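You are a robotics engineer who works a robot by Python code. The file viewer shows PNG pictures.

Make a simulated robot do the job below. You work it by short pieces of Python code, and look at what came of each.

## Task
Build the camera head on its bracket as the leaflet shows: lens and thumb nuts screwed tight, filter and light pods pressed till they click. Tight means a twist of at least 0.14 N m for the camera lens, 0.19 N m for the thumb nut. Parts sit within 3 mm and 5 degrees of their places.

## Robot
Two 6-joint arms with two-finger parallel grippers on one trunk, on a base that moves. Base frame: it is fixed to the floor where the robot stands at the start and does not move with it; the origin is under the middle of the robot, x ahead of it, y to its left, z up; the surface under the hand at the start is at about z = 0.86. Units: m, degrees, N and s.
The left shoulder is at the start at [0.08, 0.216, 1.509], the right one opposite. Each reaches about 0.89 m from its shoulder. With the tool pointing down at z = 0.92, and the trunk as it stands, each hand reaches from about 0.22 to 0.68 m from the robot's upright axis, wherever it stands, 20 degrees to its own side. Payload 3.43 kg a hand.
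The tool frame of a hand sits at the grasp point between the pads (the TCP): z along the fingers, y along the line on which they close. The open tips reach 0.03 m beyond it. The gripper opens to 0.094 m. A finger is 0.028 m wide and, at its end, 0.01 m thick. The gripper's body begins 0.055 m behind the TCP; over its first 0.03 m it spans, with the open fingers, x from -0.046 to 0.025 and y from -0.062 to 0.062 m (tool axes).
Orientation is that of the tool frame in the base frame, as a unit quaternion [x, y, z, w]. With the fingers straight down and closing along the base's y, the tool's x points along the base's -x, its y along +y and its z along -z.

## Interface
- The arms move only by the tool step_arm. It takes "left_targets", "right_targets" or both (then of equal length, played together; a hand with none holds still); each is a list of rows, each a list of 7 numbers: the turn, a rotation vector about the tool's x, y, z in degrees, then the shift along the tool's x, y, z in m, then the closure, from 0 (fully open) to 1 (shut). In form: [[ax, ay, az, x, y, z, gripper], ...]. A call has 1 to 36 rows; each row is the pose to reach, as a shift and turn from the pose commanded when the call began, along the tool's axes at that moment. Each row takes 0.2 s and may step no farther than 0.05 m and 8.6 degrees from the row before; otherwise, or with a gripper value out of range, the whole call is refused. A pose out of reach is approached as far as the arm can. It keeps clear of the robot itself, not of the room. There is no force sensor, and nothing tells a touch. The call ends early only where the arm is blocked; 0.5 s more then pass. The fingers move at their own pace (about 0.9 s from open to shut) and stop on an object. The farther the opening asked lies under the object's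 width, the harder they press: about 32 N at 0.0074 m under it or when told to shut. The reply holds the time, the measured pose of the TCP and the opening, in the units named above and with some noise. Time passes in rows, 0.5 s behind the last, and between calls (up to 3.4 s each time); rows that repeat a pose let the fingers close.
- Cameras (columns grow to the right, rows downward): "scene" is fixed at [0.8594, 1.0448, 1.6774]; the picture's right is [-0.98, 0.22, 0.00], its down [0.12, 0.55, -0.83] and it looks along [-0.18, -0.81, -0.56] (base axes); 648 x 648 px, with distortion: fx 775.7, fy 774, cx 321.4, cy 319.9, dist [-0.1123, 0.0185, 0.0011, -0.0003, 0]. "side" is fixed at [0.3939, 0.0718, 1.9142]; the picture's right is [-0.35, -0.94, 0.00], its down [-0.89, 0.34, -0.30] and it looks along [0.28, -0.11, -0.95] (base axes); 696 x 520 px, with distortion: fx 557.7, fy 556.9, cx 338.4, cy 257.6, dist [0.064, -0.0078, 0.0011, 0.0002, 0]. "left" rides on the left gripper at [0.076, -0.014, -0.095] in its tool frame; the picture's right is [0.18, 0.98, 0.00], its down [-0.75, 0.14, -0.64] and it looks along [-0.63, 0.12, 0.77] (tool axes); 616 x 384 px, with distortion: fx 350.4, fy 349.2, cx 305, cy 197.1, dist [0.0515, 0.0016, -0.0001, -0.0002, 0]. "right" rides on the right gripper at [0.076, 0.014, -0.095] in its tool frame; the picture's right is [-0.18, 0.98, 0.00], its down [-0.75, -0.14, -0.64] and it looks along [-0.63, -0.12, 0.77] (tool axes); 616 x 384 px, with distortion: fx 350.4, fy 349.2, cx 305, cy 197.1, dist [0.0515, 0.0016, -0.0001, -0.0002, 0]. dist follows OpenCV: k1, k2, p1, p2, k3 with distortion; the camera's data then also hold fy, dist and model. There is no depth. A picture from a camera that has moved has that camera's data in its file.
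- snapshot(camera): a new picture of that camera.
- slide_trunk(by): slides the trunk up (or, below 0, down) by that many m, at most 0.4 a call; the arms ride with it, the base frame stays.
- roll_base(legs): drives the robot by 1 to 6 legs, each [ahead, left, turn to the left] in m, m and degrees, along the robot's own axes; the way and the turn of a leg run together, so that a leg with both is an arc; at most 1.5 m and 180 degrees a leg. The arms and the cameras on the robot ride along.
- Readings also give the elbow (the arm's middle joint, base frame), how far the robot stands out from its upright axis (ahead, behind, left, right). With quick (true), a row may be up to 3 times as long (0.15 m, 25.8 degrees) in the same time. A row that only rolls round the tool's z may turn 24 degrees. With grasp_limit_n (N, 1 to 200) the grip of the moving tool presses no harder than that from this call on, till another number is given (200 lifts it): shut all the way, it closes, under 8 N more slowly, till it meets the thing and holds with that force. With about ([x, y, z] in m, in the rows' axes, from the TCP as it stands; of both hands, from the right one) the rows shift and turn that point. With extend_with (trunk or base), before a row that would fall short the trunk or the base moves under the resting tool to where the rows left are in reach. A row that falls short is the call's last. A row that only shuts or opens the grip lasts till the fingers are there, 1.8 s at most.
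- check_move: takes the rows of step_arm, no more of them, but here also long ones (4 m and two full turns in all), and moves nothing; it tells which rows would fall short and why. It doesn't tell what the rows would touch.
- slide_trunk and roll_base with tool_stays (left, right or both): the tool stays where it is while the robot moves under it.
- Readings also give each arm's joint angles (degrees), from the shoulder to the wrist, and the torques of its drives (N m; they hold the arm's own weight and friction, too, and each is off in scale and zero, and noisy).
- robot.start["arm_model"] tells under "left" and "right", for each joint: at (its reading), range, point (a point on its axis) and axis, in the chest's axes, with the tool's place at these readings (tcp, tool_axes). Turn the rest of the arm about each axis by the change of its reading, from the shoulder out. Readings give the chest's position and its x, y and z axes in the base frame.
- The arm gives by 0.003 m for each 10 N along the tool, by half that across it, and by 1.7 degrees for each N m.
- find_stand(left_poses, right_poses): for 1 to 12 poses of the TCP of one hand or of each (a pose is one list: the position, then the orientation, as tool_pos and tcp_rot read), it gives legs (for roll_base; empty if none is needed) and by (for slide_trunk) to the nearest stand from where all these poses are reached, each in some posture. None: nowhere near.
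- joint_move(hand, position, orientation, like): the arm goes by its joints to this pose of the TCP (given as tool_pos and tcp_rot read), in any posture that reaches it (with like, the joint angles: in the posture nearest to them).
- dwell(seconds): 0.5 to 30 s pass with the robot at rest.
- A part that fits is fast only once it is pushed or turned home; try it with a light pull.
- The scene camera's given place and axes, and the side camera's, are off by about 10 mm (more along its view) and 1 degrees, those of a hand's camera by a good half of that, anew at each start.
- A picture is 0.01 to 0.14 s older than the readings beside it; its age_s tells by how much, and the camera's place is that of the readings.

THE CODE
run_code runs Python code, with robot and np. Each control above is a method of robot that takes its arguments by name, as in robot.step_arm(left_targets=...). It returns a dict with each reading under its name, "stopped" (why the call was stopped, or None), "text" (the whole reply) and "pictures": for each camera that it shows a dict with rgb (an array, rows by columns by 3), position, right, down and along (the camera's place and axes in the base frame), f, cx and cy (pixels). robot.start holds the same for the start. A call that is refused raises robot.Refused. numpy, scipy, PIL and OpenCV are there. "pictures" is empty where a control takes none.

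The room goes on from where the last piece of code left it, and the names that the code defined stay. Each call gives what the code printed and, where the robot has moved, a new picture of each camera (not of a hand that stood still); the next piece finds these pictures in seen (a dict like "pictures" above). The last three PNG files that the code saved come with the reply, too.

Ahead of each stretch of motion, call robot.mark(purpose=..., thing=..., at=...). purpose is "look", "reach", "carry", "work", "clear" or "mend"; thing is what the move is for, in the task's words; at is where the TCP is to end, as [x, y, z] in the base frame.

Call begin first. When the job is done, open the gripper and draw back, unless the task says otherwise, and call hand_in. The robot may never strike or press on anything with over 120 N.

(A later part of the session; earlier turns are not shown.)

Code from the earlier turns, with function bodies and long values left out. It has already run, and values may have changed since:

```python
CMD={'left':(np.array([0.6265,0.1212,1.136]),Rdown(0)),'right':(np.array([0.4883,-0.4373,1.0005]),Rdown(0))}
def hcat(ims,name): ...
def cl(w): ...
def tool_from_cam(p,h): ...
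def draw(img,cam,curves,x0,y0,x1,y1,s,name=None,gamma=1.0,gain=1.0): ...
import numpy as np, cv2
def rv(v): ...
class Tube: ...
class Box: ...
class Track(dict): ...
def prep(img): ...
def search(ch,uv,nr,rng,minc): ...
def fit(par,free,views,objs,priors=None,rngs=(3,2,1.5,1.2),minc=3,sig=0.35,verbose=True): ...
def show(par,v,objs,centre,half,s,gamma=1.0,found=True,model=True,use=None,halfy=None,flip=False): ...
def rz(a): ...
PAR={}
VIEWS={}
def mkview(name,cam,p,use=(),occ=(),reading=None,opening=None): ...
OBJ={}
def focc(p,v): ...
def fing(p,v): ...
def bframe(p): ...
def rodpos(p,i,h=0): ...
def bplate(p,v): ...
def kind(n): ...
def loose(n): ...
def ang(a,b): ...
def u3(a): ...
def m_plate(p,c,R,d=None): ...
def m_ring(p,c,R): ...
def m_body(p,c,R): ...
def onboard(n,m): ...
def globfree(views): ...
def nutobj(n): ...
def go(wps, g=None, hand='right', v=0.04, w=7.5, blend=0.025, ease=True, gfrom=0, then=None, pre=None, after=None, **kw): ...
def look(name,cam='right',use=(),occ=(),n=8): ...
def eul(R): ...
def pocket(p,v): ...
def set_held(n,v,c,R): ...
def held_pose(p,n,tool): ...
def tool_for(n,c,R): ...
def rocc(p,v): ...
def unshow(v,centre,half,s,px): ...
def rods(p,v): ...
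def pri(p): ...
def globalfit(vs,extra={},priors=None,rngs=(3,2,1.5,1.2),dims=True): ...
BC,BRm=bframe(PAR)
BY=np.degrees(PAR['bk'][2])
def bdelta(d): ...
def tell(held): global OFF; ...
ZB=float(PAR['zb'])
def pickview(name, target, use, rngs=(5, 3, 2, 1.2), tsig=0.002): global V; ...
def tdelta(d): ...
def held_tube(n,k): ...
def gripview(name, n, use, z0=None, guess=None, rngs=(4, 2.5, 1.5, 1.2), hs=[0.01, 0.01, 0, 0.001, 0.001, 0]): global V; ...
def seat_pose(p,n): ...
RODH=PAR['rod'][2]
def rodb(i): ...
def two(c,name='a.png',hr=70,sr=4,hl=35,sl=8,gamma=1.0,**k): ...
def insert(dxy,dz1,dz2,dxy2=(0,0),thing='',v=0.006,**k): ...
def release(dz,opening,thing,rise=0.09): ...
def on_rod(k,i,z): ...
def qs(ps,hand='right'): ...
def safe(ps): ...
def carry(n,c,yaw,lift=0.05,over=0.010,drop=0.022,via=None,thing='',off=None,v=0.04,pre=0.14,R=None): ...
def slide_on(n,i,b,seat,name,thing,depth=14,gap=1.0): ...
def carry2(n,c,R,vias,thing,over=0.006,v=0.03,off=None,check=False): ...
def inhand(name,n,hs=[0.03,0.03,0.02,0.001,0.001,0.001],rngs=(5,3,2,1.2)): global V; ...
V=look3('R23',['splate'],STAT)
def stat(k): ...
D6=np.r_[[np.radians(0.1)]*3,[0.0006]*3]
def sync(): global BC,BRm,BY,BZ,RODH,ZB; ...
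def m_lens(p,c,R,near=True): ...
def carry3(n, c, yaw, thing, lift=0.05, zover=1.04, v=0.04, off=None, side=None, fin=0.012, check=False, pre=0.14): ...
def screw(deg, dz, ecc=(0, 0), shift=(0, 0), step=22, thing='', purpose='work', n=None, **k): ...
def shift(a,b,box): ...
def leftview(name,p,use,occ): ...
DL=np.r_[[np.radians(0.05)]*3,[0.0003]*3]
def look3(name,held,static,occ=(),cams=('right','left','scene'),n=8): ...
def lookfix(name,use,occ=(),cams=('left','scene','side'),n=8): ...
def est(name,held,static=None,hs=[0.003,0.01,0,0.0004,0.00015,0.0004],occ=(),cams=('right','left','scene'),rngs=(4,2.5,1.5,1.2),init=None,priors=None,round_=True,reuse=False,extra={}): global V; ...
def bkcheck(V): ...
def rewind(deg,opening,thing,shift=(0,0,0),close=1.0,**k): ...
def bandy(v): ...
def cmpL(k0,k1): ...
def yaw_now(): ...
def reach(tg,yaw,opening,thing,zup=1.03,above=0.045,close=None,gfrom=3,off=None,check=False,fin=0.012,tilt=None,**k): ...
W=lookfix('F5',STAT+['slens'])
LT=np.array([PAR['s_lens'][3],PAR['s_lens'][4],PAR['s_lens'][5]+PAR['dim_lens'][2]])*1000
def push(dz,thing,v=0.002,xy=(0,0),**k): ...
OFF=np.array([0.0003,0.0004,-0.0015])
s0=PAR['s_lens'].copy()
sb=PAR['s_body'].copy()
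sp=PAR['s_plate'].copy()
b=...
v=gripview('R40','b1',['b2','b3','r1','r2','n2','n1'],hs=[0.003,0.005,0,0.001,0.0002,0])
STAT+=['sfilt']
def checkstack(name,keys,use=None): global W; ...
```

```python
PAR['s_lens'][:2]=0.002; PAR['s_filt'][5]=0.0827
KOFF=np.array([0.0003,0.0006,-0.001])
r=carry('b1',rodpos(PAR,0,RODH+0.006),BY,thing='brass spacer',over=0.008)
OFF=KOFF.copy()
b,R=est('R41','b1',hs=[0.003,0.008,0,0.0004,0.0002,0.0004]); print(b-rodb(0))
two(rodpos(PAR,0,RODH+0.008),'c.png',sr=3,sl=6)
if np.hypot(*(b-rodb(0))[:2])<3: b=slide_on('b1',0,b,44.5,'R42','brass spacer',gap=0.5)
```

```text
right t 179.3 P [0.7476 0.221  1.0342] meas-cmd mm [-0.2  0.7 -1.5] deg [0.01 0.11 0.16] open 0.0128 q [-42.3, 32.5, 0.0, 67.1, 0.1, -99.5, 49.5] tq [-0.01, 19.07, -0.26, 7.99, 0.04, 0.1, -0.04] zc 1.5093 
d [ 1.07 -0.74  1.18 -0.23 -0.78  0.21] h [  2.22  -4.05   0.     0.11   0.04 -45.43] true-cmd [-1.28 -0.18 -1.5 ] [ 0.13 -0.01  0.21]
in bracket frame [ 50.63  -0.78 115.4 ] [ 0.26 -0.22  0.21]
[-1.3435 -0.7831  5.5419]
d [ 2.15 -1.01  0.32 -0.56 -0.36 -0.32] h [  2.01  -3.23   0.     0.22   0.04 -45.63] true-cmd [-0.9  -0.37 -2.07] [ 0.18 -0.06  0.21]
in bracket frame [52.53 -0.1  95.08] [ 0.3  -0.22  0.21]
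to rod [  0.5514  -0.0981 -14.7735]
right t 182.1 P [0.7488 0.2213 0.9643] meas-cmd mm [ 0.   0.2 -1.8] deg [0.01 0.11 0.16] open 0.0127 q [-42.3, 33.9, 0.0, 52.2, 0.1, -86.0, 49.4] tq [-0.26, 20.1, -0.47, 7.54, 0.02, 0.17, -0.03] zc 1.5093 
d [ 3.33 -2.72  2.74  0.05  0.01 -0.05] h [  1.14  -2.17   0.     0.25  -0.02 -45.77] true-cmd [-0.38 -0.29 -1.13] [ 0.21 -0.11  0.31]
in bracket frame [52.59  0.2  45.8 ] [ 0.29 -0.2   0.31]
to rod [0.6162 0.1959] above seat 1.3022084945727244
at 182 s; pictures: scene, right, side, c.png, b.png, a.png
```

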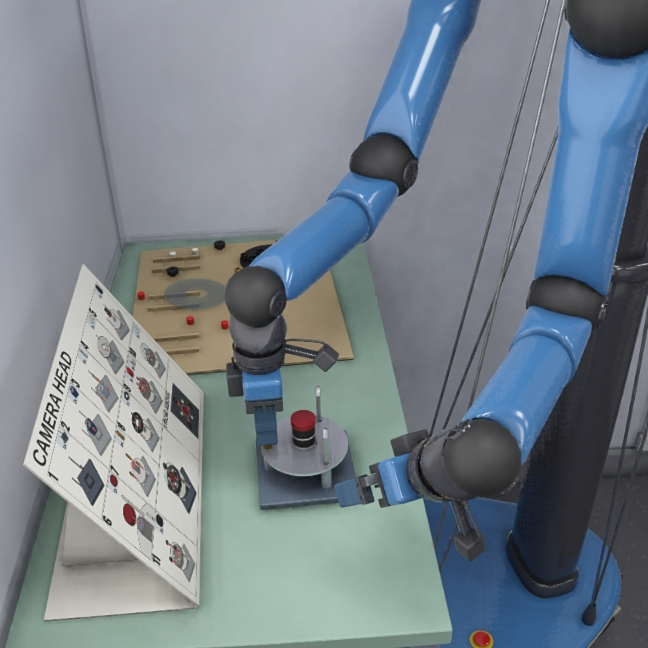

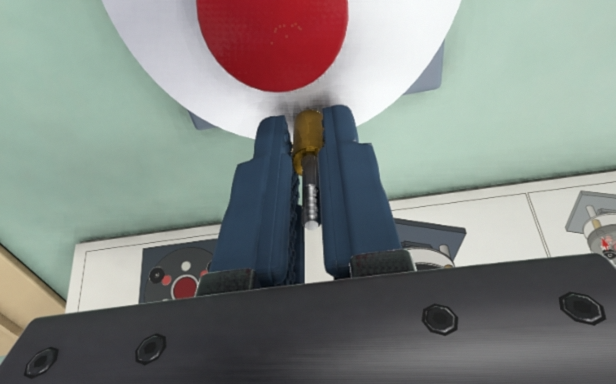

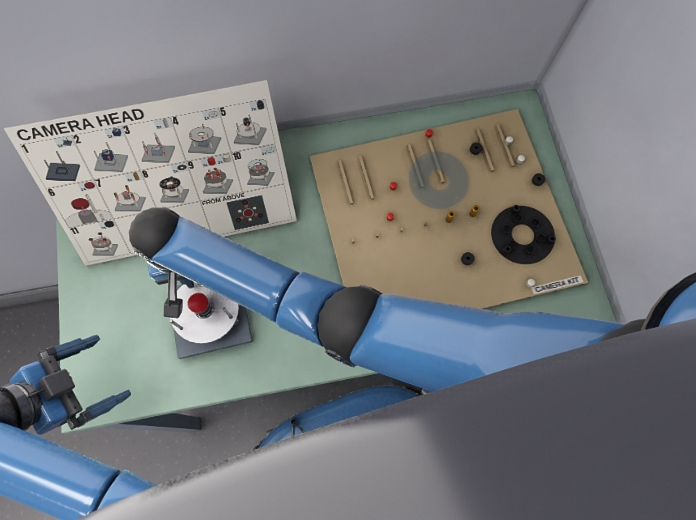

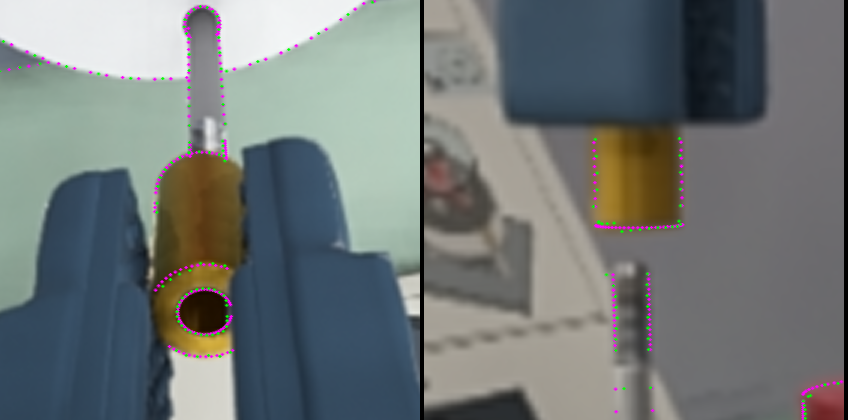

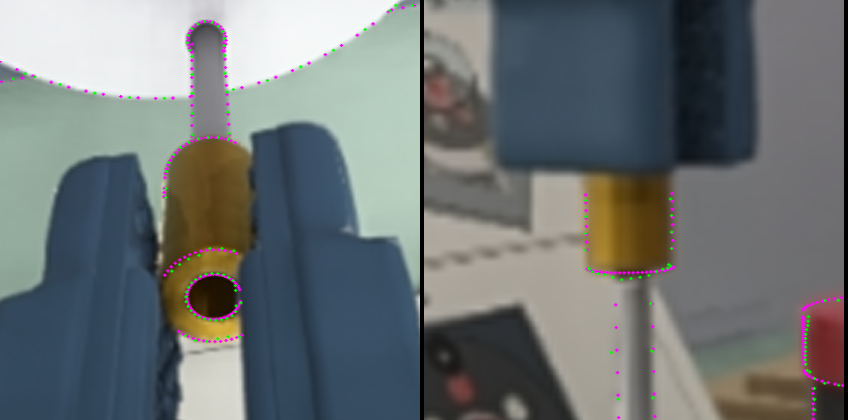

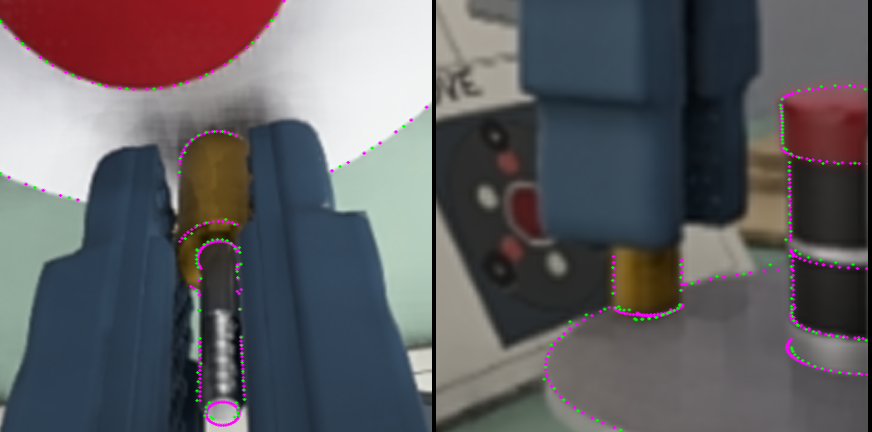

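```python
OBJ['sbA']=on_rod('b',0,0.0445);OBJ['sbB']=on_rod('b',1,0.0445);OBJ['sbC']=on_rod('b',2,0.0445)
release(-1.0,0.022,'brass spacer'); STAT+=['sbA']
BOFF=np.array([0.0,-0.0003,-0.0012])
r=reach([*PAR['xy_b2'],ZB+0.03+0.016],-6.5,0.030,'brass spacer',close=1.0)
held_tube('b2','b')
v=gripview('R43','b2',['b3','r1','r2','n2','n3','w2','w3','ring'],hs=[0.003,0.005,0,0.001,0.0002,0])
KOFF=np.array([-0.0004,0.0003,-0.0012])
r=carry('b2',rodpos(PAR,1,RODH+0.006),BY+40,thing='brass spacer',over=0.008)
OFF=KOFF.copy()
b,R=est('R44','b2',hs=[0.003,0.008,0,0.0004,0.0002,0.0004]); print(b-rodb(1))
if np.hypot(*(b-rodb(1))[:2])<3: b=slide_on('b2',1,b,44.5,'R45','brass spacer',gap=0.3)
```

```text
right t 187.8 P [ 0.7145 -0.2791  0.9133] meas-cmd mm [ 0.5 -0.2 -2.1] deg [-0.23  0.01 -0.04] open 0.013 q [19.4, 6.0, 0.0, 84.8, -0.2, -90.9, -12.8] tq [-0.91, 11.46, -0.2, 7.5, 0.06, 0.01, -0.03] zc 1.5093 
d [ 1.07  4.35 -1.19  0.13 -0.47  0.58] true-cmd [-0.43 -0.44 -1.12] [-0.14  0.29 -0.2 ] h [ -0.7   -1.25   0.     0.82  -0.14 -46.05] [('hb2', 54, 0.2), ('b3', 64, 0.33), ('r1', 36, 0.41), ('r2', 25, 0.28), ('w2', 26, 0.42), ('ring', 27, 0.26)]
right t 191.7 P [0.6643 0.1846 1.0363] meas-cmd mm [-0.3 -1.  -0.2] deg [-0.03  0.11  0.15] open 0.013 q [-46.1, 18.3, 0.0, 90.0, 0.1, -108.4, 13.4] tq [-0.49, 14.61, 0.25, 6.69, -0.04, 0.11, 0.01] zc 1.5093 
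d [ 0.99  2.54  0.19  0.25  0.24 -0.8 ] h [  0.51   6.58   0.     0.76   0.05 -46.  ] true-cmd [-0.58  0.16 -0.93] [0.   0.23 0.1 ]
in bracket frame [-26.49 -45.09 116.17] [ 0.15  0.57 40.1 ]
[-0.5019 -0.0792  6.3127]
d [ 0.22  1.14  0.8   0.22  0.23 -0.2 ] h [ -0.37   5.36   0.     0.87   0.02 -45.95] true-cmd [-0.39  0.03 -1.77] [-0.03  0.17  0.09]
in bracket frame [-25.63 -45.09  95.08] [ 0.05  0.47 40.09]
to rod [  0.3535  -0.0753 -14.7802]
right t 194.6 P [0.6647 0.1855 0.9647] meas-cmd mm [ 0.  -0.1 -1.2] deg [-0.03  0.11  0.15] open 0.013 q [-46.1, 17.2, 0.0, 78.7, 0.0, -96.0, 13.4] tq [-0.87, 15.36, 0.09, 6.67, -0.1, 0.11, -0.07] zc 1.5093 
d [ 3.35  3.05 -1.92  0.22  0.71 -0.94] h [  2.23   0.28   0.     0.83  -0.11 -46.23] true-cmd [-0.75  0.07 -1.94] [ 0.11  0.29 -0.04]
in bracket frame [-26.52 -45.11  44.35] [ 0.38  0.2  39.96]
to rod [-0.5273 -0.0961] above seat -0.15287054308545578
at 195 s; pictures: scene, right, side, b.png, a.png
```

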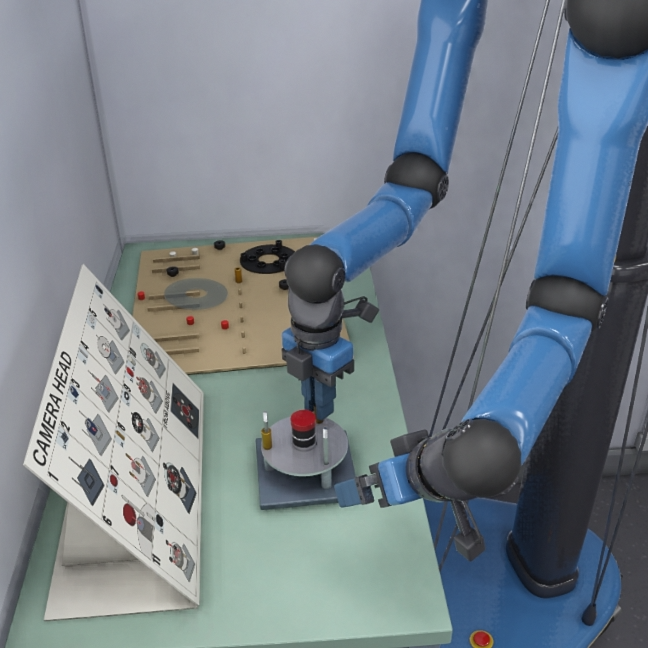

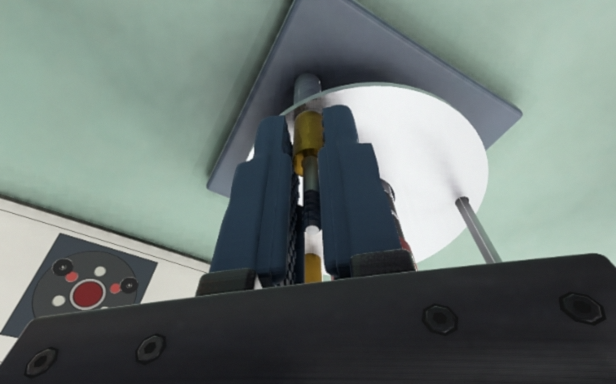

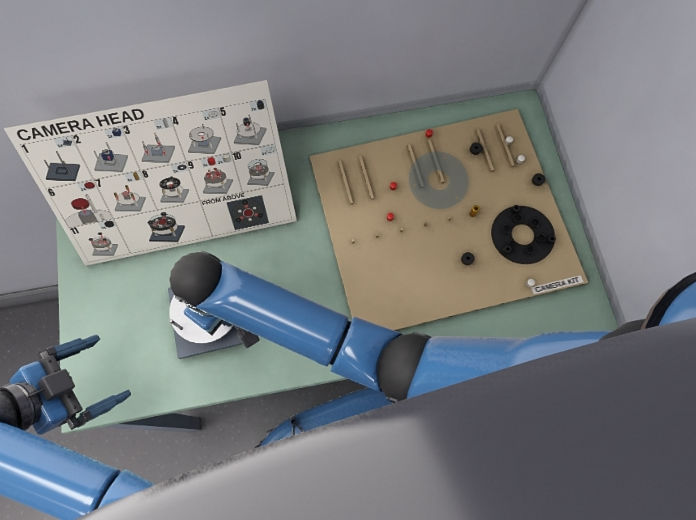

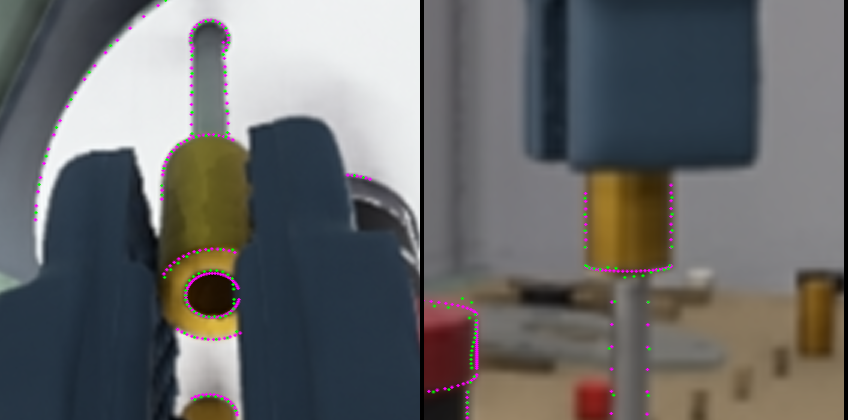

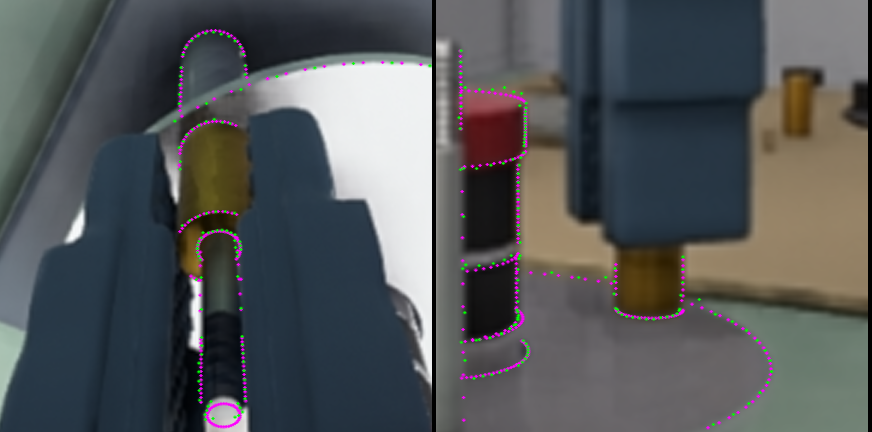

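```python
release(0,0.022,'brass spacer'); STAT+=['sbB']
r=reach([*PAR['xy_b3'],ZB+0.03+0.016],-6.5,0.030,'brass spacer',close=1.0)
held_tube('b3','b')
v=gripview('R46','b3',['r1','r2','n2','n3','w2','w3','ring'],hs=[0.003,0.005,0,0.001,0.0002,0])
KOFF=np.array([-0.0004,0.0008,-0.0012])
r=carry('b3',rodpos(PAR,2,RODH+0.006),BY-22,thing='brass spacer',over=0.009,pre=0.22,drop=0.015)
OFF=KOFF.copy()
b,R=est('R47','b3',hs=[0.003,0.008,0,0.0004,0.0002,0.0004]); print(b-rodb(2))
if np.hypot(*(b-rodb(2))[:2])<3: b=slide_on('b3',2,b,44.5,'R48','brass spacer',gap=0.5)
```

```text
right t 200.1 P [ 0.7097 -0.3291  0.914 ] meas-cmd mm [ 1.3 -0.5 -1.4] deg [-0.11  0.01  0.19] open 0.0128 q [26.3, 8.4, 0.0, 81.8, -0.2, -90.2, -19.9] tq [-0.26, 11.91, -0.33, 7.5, 0.06, 0.08, -0.04] zc 1.5093 
d [ 0.14  3.   -0.58 -0.63 -0.71 -0.54] true-cmd [-0.12 -0.91 -1.26] [-0.12  0.22  0.08] h [ -0.78  -1.39   0.     0.31  -0.11 -45.91] [('hb3', 48, 0.28), ('r2', 18, 0.21), ('n3', 61, 0.36), ('w2', 27, 0.36), ('ring', 116, 0.29)]
right t 204.6 P [0.6764 0.2749 1.036 ] meas-cmd mm [-0.3 -0.  -0.3] deg [ 0.05 -0.25 -0.05] open 0.0128 q [-51.8, 31.0, 0.0, 69.9, -0.2, -100.9, 81.2] tq [-0.54, 17.74, -0.29, 7.42, 0.01, 0.17, -0.05] zc 1.5093 
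d [-0.88  1.7  -0.01  0.66 -0.52 -0.16] h [  0.91  -7.07   0.     0.25  -0.   -45.48] true-cmd [-0.48 -0.84 -1.04] [-0.06 -0.06 -0.03]
in bracket frame [-25.81  43.45 116.45] [  0.03  -0.49 -22.03]
[ 0.176  -1.5613  6.5939]
d [-1.21  0.47  1.12  0.35  0.1   0.07] h [  0.97 -11.13   0.     0.36   0.   -45.52] true-cmd [-0.81 -0.   -1.02] [-0.1  -0.15  0.06]
in bracket frame [-26.25  45.75  95.84] [  0.04  -0.82 -21.94]
to rod [ -0.2597   0.7344 -14.0204]
right t 207.8 P [0.6773 0.2764 0.9645] meas-cmd mm [ 0.2  0.8 -0.4] deg [-0.06 -0.22 -0.05] open 0.0128 q [-51.9, 31.8, 0.0, 55.7, -0.2, -87.5, 81.3] tq [-0.25, 18.27, -0.46, 7.39, -0.13, 0.1, 0.01] zc 1.5093 
d [ 3.4   1.96  0.83 -0.24 -0.03  0.5 ] h [ -0.18 -12.17   0.     0.21   0.05 -45.47] true-cmd [-0.4   0.22 -0.25] [ 0.08 -0.03  0.04]
in bracket frame [-25.64  45.44  45.81] [  0.07  -0.69 -21.96]
to rod [0.3513 0.4237] above seat 1.3130885733810658
at 208 s; pictures: scene, right, side, b.png, a.png
```

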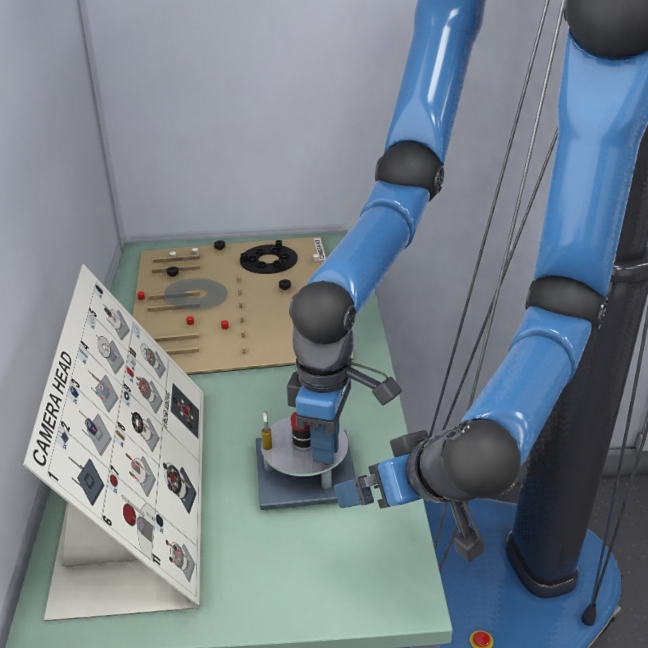

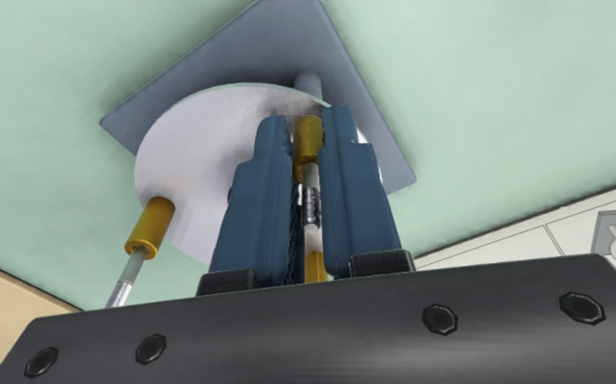

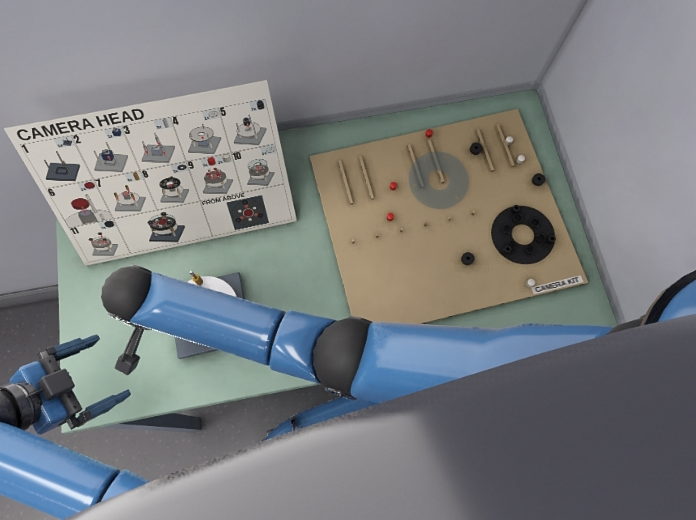

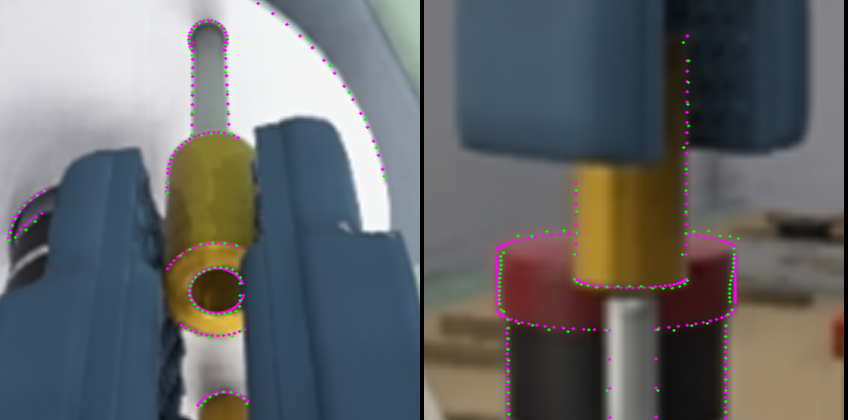

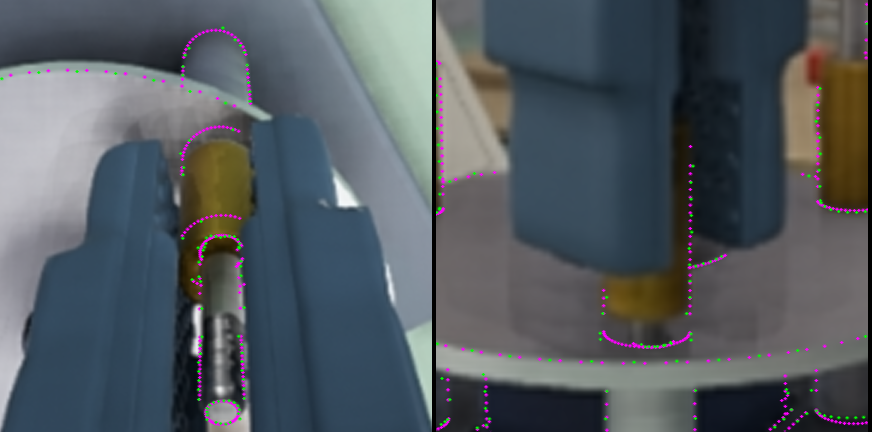

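```python
PAR['h_b3'][5]+=0.0046
b,R=est('R48b','b3',hs=[0.003,0.008,0,0.0004,0.0002,0.002],reuse=True,rngs=(3,2,1.2)); print(b-rodb(2),b[2]-44.5); bkcheck(V)
im=show(PAR,V[1],OBJ,rodpos(PAR,2,0.06),40,5,flip=True)
P0,R0=CMD['right']; robot.mark(purpose='carry',thing='brass spacer',at=list(P0-[0,0,0.005]))
r=go([(P0+bdelta([-0.2,-0.3,-(b[2]-44.5-0.3)]),R0)],v=0.003,ease=False)
b,R=est('R49','b3',hs=[0.003,0.008,0,0.0004,0.0002,0.001]); print(b-rodb(2),b[2]-44.5)
hcat([im,show(PAR,V[1],OBJ,rodpos(PAR,2,0.06),40,5,flip=True)],'a.png')
```

```text
d [ 3.35  2.06  0.72 -0.23 -0.04  0.47] h [  1.92  -7.63   0.     0.18  -0.02 -40.81] true-cmd [-0.39  0.21 -0.28] [ 0.07 -0.02  0.04]
in bracket frame [-25.69  45.37  50.45] [  0.19  -0.42 -21.97]
[  0.2992   0.3607 -59.408 ] 5.94811451036113
bracket px vs leaflet [-0.01  0.01] [0.  0.2]
right t 208.4 P [0.6774 0.2757 0.9578] meas-cmd mm [ 0.5  0.3 -1.5] deg [-0.06 -0.22 -0.05] open 0.0128 q [-51.9, 32.1, 0.0, 54.2, -0.2, -86.4, 81.3] tq [-0.58, 18.6, 0.04, 7.28, 0.07, 0.14, 0.0] zc 1.5093 
d [ 2.23  2.88  1.98  0.02 -0.09  0.99] h [  1.94  -7.64   0.     0.33  -0.07 -40.66] true-cmd [-0.16  0.4  -0.01] [0.05 0.03 0.05]
in bracket frame [-25.6   45.17  45.22] [  0.14  -0.38 -21.95]
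[  0.3919   0.1551 -64.6369] 0.719248072629
at 208 s; pictures: scene, right, side, a.png
```

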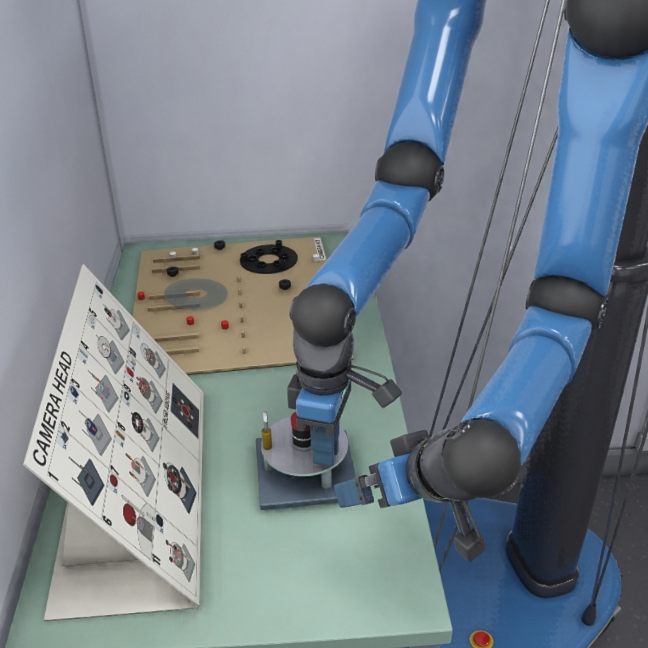

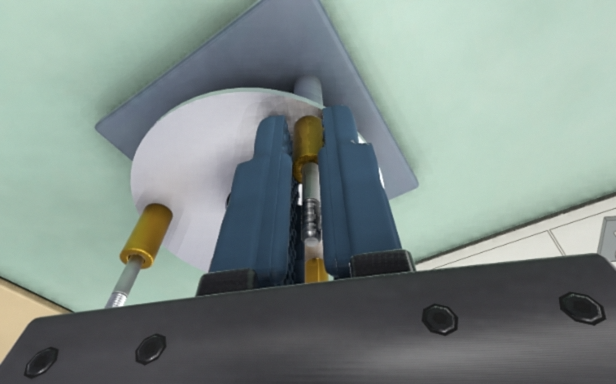

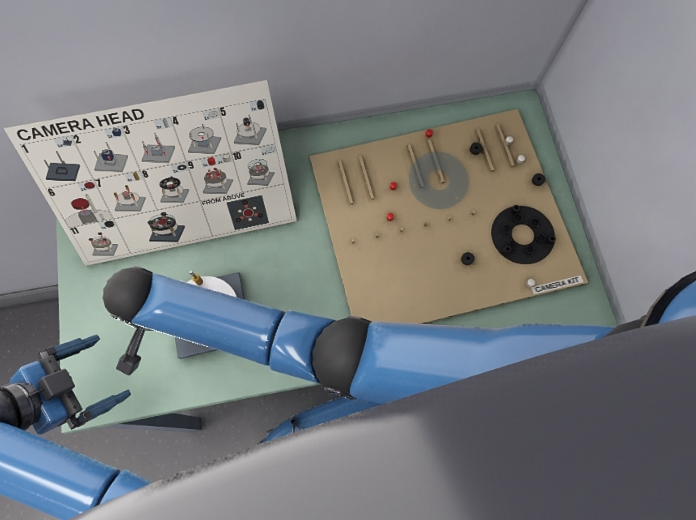

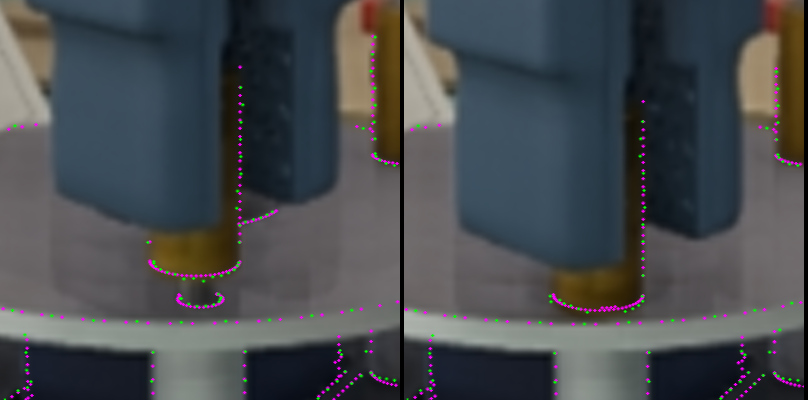

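```python
release(-0.5,0.020,'brass spacer'); STAT+=['sbC']
print(PAR['p_ring'],PAR['dim_ring'],PAR['dim_sock'])
yr=np.degrees(PAR['p_ring'][2])
BOFF=np.array([0.0,-0.0005,-0.0012])
r=reach([*PAR['p_ring'][:2],ZB+0.03+0.0075],yr,0.087,'light ring',above=0.055,gfrom=4)
def m_ring(p,c,R):
    ro,ri,t,rp,rh,hp=p['dim_ring']; Rs,so,si,hs=p['dim_sock']
    return [Tube(c,ro,t,ri,R,e='TIbj',n=60)]+[Tube(c+R@(p['rod'][0]*u3(k*2*np.pi/3)+[0,0,t]),rp,hp,rh,R,e='tis',n=18) for k in range(3)]+[Tube(c+R@(Rs*u3(k*np.pi/3)+[0,0,t]),so,hs,si,R,e='i',n=18) for k in range(6)]
v=pickview('R50','ring',['ring','n1','n3','w2','w3','w1'],tsig=0.0007)
hcat([show(PAR,v,OBJ,(308,130),200,3.3,0.55,halfy=130)],'a.png')
```

```text
[ 0.633  -0.4027 -0.1161] [0.0619 0.022  0.0026 0.0068 0.0036 0.0156] [0.034  0.009  0.0072 0.0054]
right t 214.5 P [ 0.634  -0.4031  0.9036] meas-cmd mm [ 1.  -0.9 -3.3] deg [ 0.01  0.11 -0.23] open 0.0873 q [41.4, 5.0, 0.0, 84.4, 0.0, -89.4, -34.6] tq [-0.17, 10.31, -0.61, 7.33, 0.03, 0.14, -0.12] zc 1.5093 
d [ 2.03 -1.26 -0.22 -0.26 -0.49  0.84] true-cmd [ 0.13 -1.23 -1.37] [ 0.07 -0.06 -0.19] target [ 0.633  -0.4025 -0.1182] in hand [ -0.24   0.86 -37.33]
[('ring', 334, np.float64(0.32)), ('n3', 3, np.float64(0.08))]
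at 214 s; pictures: scene, right, side, a.png
```

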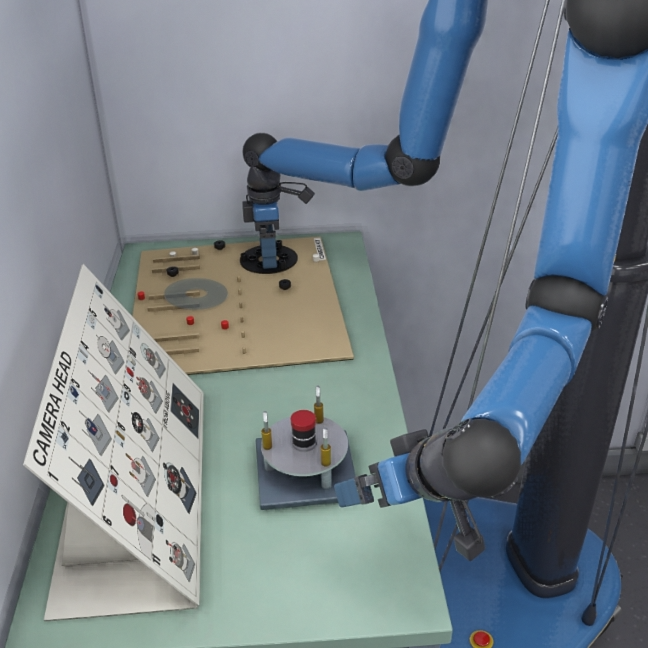

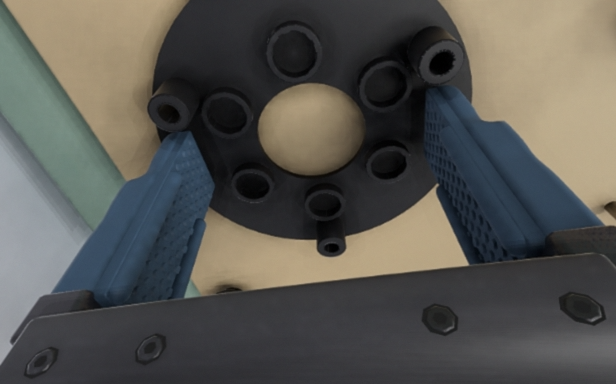

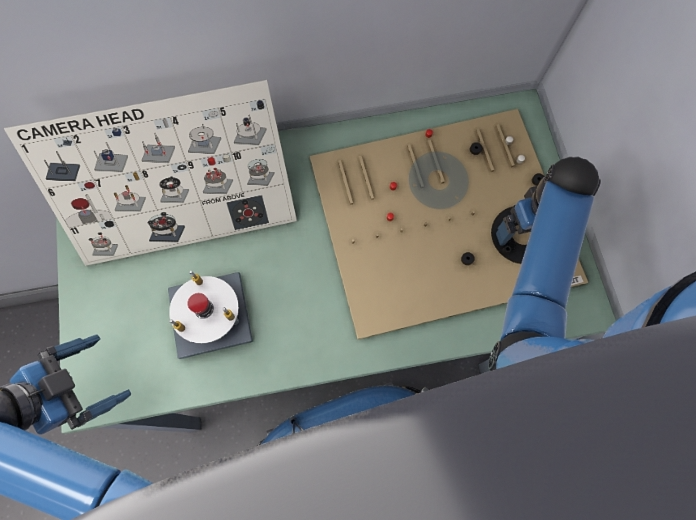

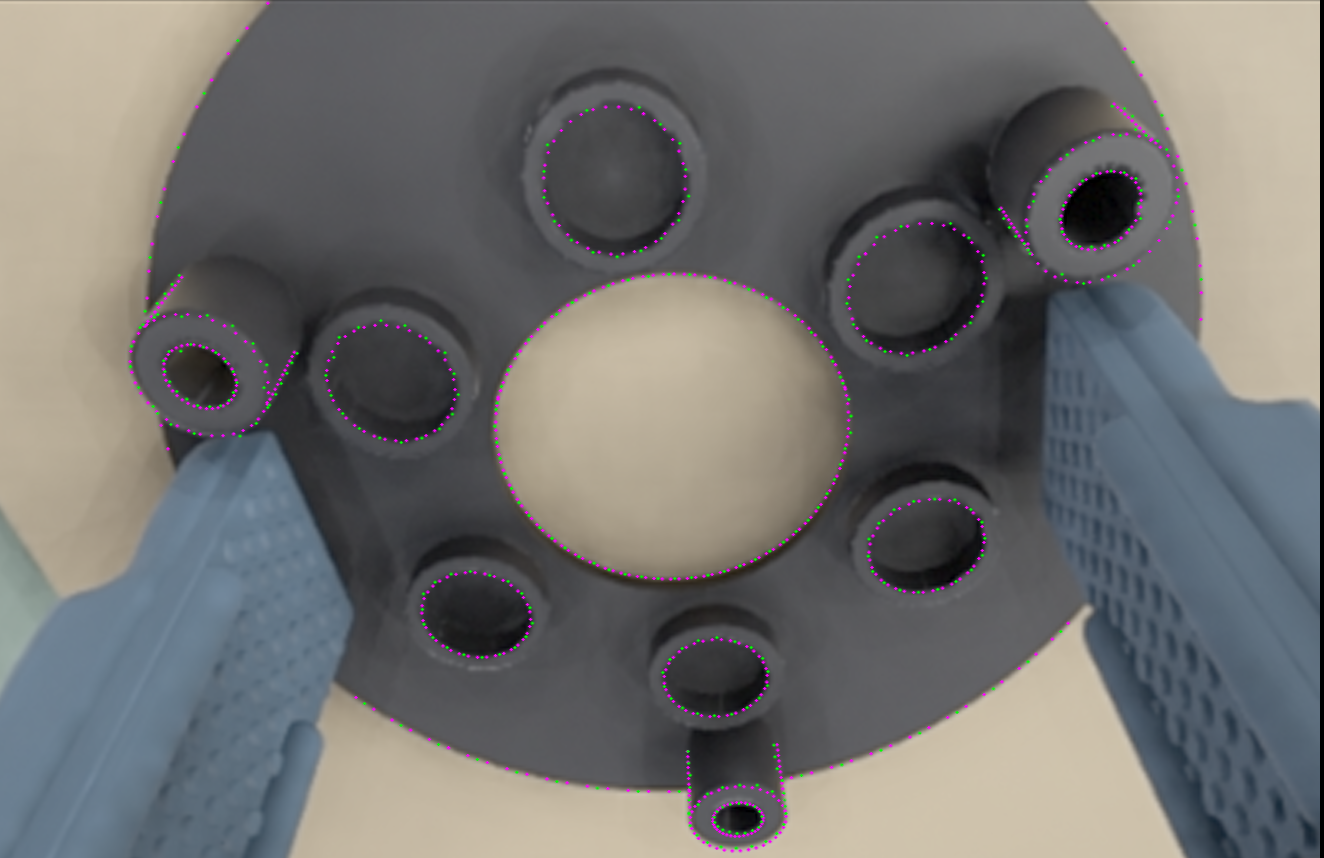

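```python
sd,st=fit(PAR,{'dim_ring':[0.0003,0.0003,0.0005,0.0003,0.0003,0.0005],'dim_sock':[0.0002,0,0.0003,0.0005],'d_R50':(np.zeros(6),D6*1.3),'p_ring':[0.0005,0.0005,0.005]},[VIEWS['R50'],dict(VIEWS['R0'],use=['ring']),dict(VIEWS['R24'],use=['ring']),dict(VIEWS['scene1'],use=['ring'])],OBJ,rngs=(1.5,1.2)); print(PAR['dim_ring']*1000,PAR['dim_sock']*1000)
P0,R0=CMD['right']; tg=P0+tdelta([-0.2,0.8,-4.4])
robot.mark(purpose='reach',thing='light ring',at=list(tg))
r=go([(tg,R0)],v=0.003,ease=False,then=1.0)
OBJ['hring']=lambda p,v:m_ring(p,*held_pose(p,'ring',VIEWS[v['via']]['tool'](p)))
v=gripview('R51','ring',['n3'],guess=[0,0,0,0,0,-0.033],hs=[0.003,0.003,0.02,0.001,0.001,0],rngs=(4,2.5,1.5,1.2))
if 0.07<r['right_opening']<0.08:
    P0,R0=CMD['right']; robot.mark(purpose='carry',thing='light ring',at=[0.6965,0.2275,1.024])
    r=go([(P0+[0,0,0.02],R0)],v=0.012); dh=inhand('R52','ring')
hcat([show(PAR,V[0],OBJ,(308,130),200,2.2,0.55,halfy=130)],'a.png')
```

```text
[61.8756 21.9844  2.6713  6.7889  3.5661 15.4382] [33.982   9.      7.2868  5.1803]
right t 216.4 P [ 0.6324 -0.4018  0.9006] meas-cmd mm [-0.5 -0.4 -1.9] deg [ 0.01  0.11 -0.23] open 0.0746 q [41.3, 4.9, 0.0, 83.7, 0.0, -88.6, -34.5] tq [-0.23, 10.1, -0.2, 7.68, 0.18, 0.21, -0.13] zc 1.5093 
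d [ 0.    0.   -0.   -0.    0.   -0.31] true-cmd [-0.22 -0.26 -1.34] [-0.03  0.02 -0.16] h [ -1.19   0.78  -0.13   0.24   0.02 -32.95] [('hring', 329, 0.21)]
right t 217.8 P [ 0.6318 -0.4015  0.9216] meas-cmd mm [-1.1 -0.1 -0.9] deg [ 0.01  0.11 -0.23] open 0.0746 q [41.3, 4.6, 0.0, 87.9, 0.0, -92.5, -34.5] tq [-0.57, 11.55, -0.13, 7.79, 0.02, 0.02, -0.03] zc 1.5093 
h [ -2.     0.77  -0.49   0.23   0.03 -32.95] change [-0.81 -0.01 -0.36 -0.01  0.01  0.01] (309, np.float64(0.2602385814676373))
at 218 s; pictures: scene, right, side, a.png
```

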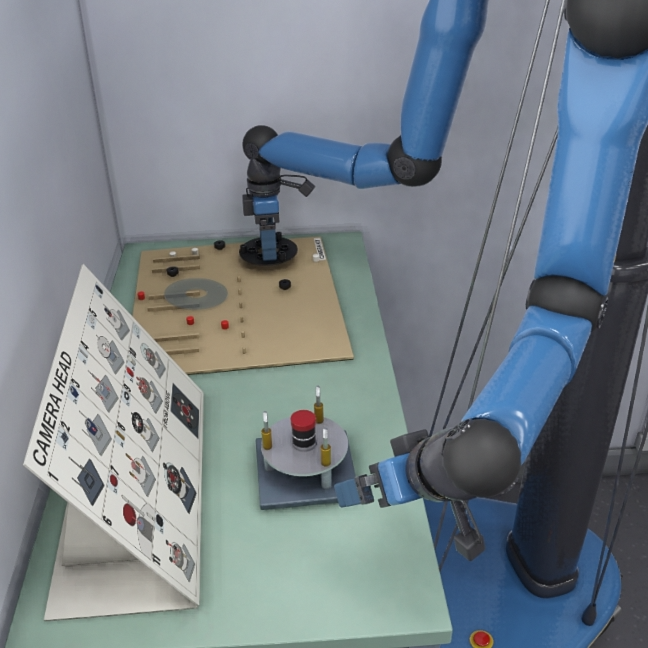

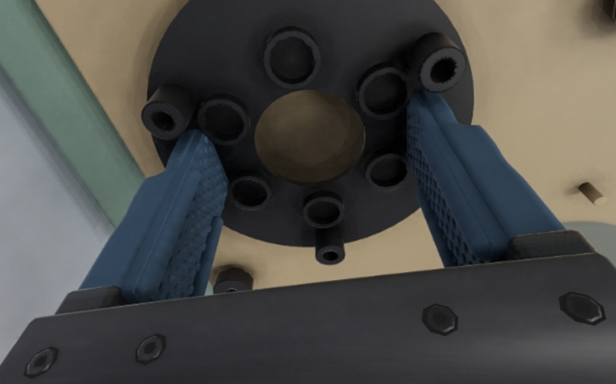

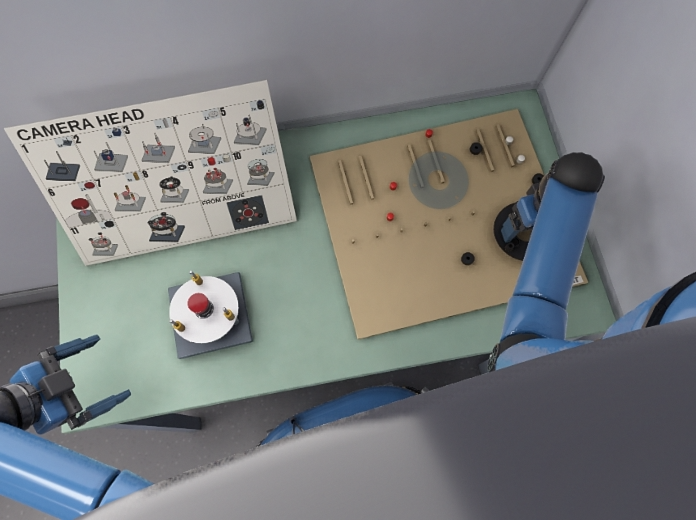

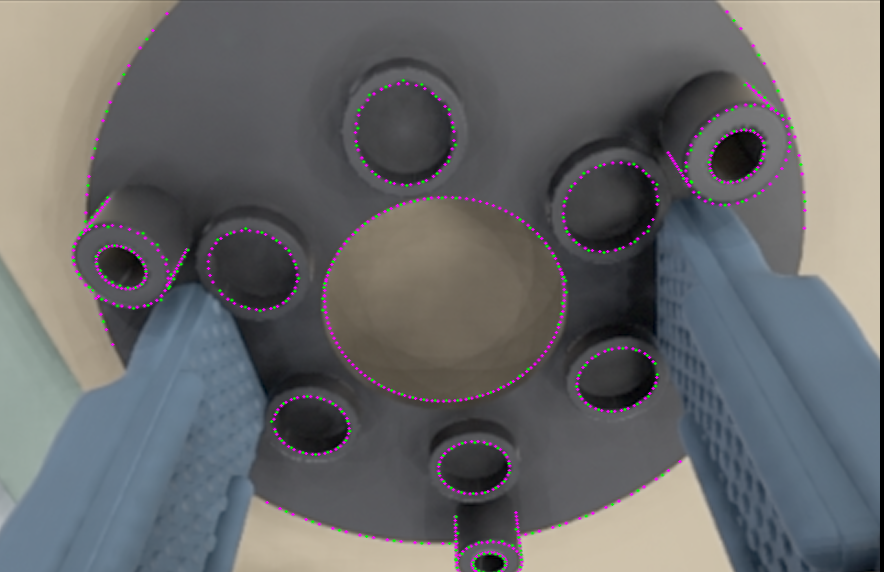

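```python
P0,R0=CMD['right']; KOFF=np.array([-0.0003,0.0003,-0.001])
r=carry2('ring',BC+[0,0,RODH+0.007],BRm,[(P0+[0.002,0.004,0.04],0),([0.69,0.03,1.03],1),([0.696,0.13,1.032],1)],'light ring',v=0.035,over=0.008)
OFF=KOFF.copy()
b,R=est('R53','ring',hs=[0.005,0.005,0.005,0.0003,0.0003,0.0003],round_=False)
hcat([show(PAR,V[0],OBJ,(308,130),200,1.9,0.55,halfy=130),show(PAR,V[1],OBJ,BC+[0,0,0.1],82,3,flip=True)],'a.png')
```

```text
to [0.6966 0.2271 1.0242] [ 0.1143 -0.0439 -7.353 ] 23
right t 222.8 P [0.6961 0.2266 1.0238] meas-cmd mm [-0.5 -0.5 -0.4] deg [-0.12 -0.06  0.01] open 0.0 q [-46.7, 26.6, 0.0, 74.9, 0.0, -101.4, 54.1] tq [-0.46, 17.23, -0.03, 7.11, 0.02, 0.14, -0.09] zc 1.5093 
d [ 0.05  0.41 -0.25  0.36  0.53  0.07] h [  3.07   5.43  -5.96   0.22  -0.2  -32.72] true-cmd [-0.82 -0.15 -0.98] [-0.06 -0.01 -0.06]
in bracket frame [ -0.46  -0.77 117.11] [ 0.23  0.25 -0.37]
at 223 s; pictures: scene, right, side, a.png
```

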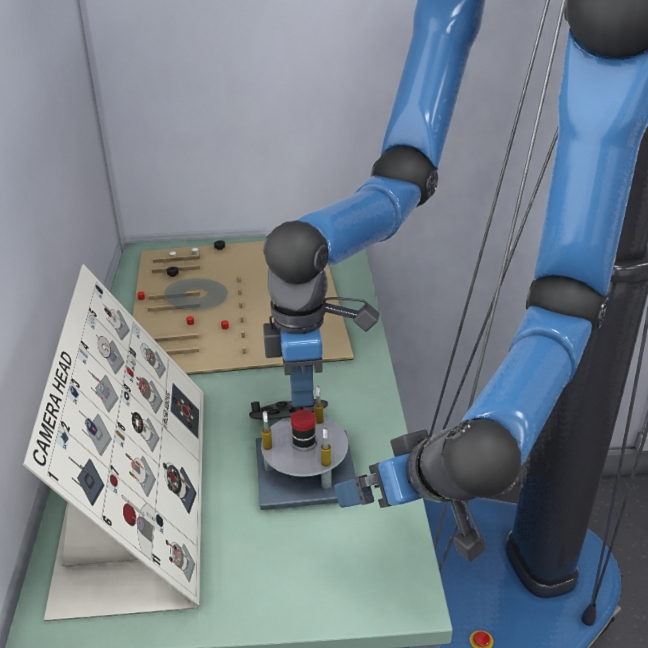

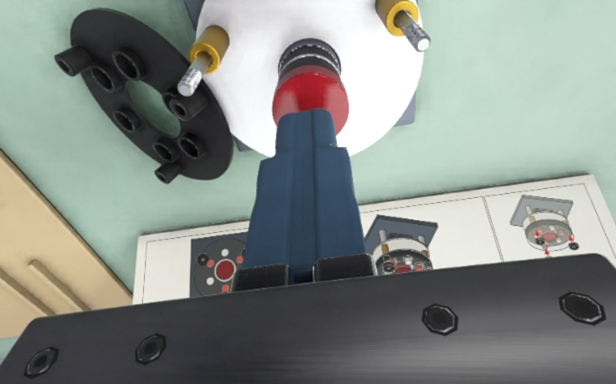

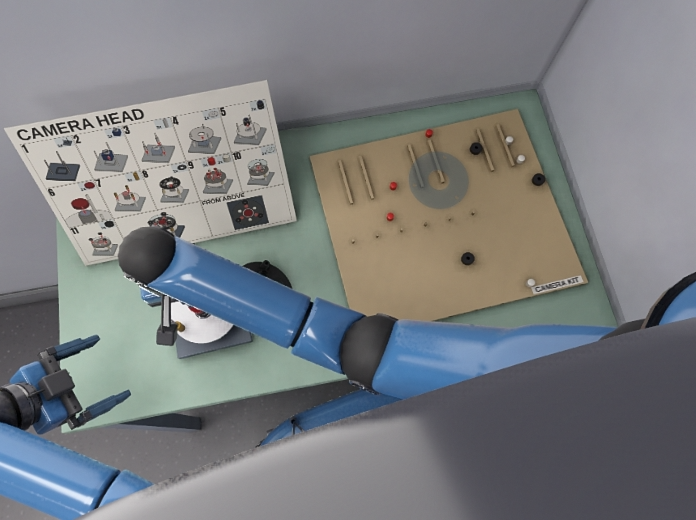

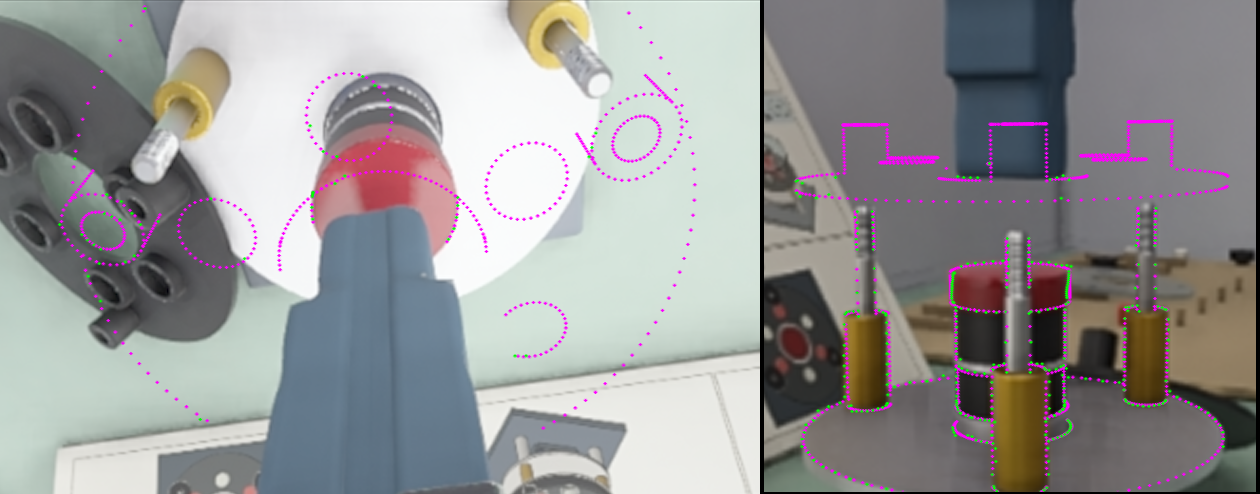

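```python
V=look3('R54',[],STAT,cams=('right','left','scene','side'))
print('ring still?',shift(VIEWS['R53']['img'],V[0]['img'],(60,20,170,170))); bkcheck(V)
hcat([show(PAR,V[0],OBJ,(160,100),110,4,0.55,model=False,found=False,halfy=100),show(PAR,V[3],OBJ,(255,295),55,7.2,0.55,model=False,found=False)],'a.png')
hcat([show(PAR,V[1],OBJ,(290,110),120,3.5,0.55,model=False,found=False,flip=True,halfy=90),show(PAR,V[2],OBJ,(295,425),55,5.7,0.55,model=False,found=False)],'b.png')
```

```text
ring still? [-0.  0.  1.]
bracket px vs leaflet [0.04 0.04] [0.03 0.05]
at 223 s; pictures: a.png, b.png
```

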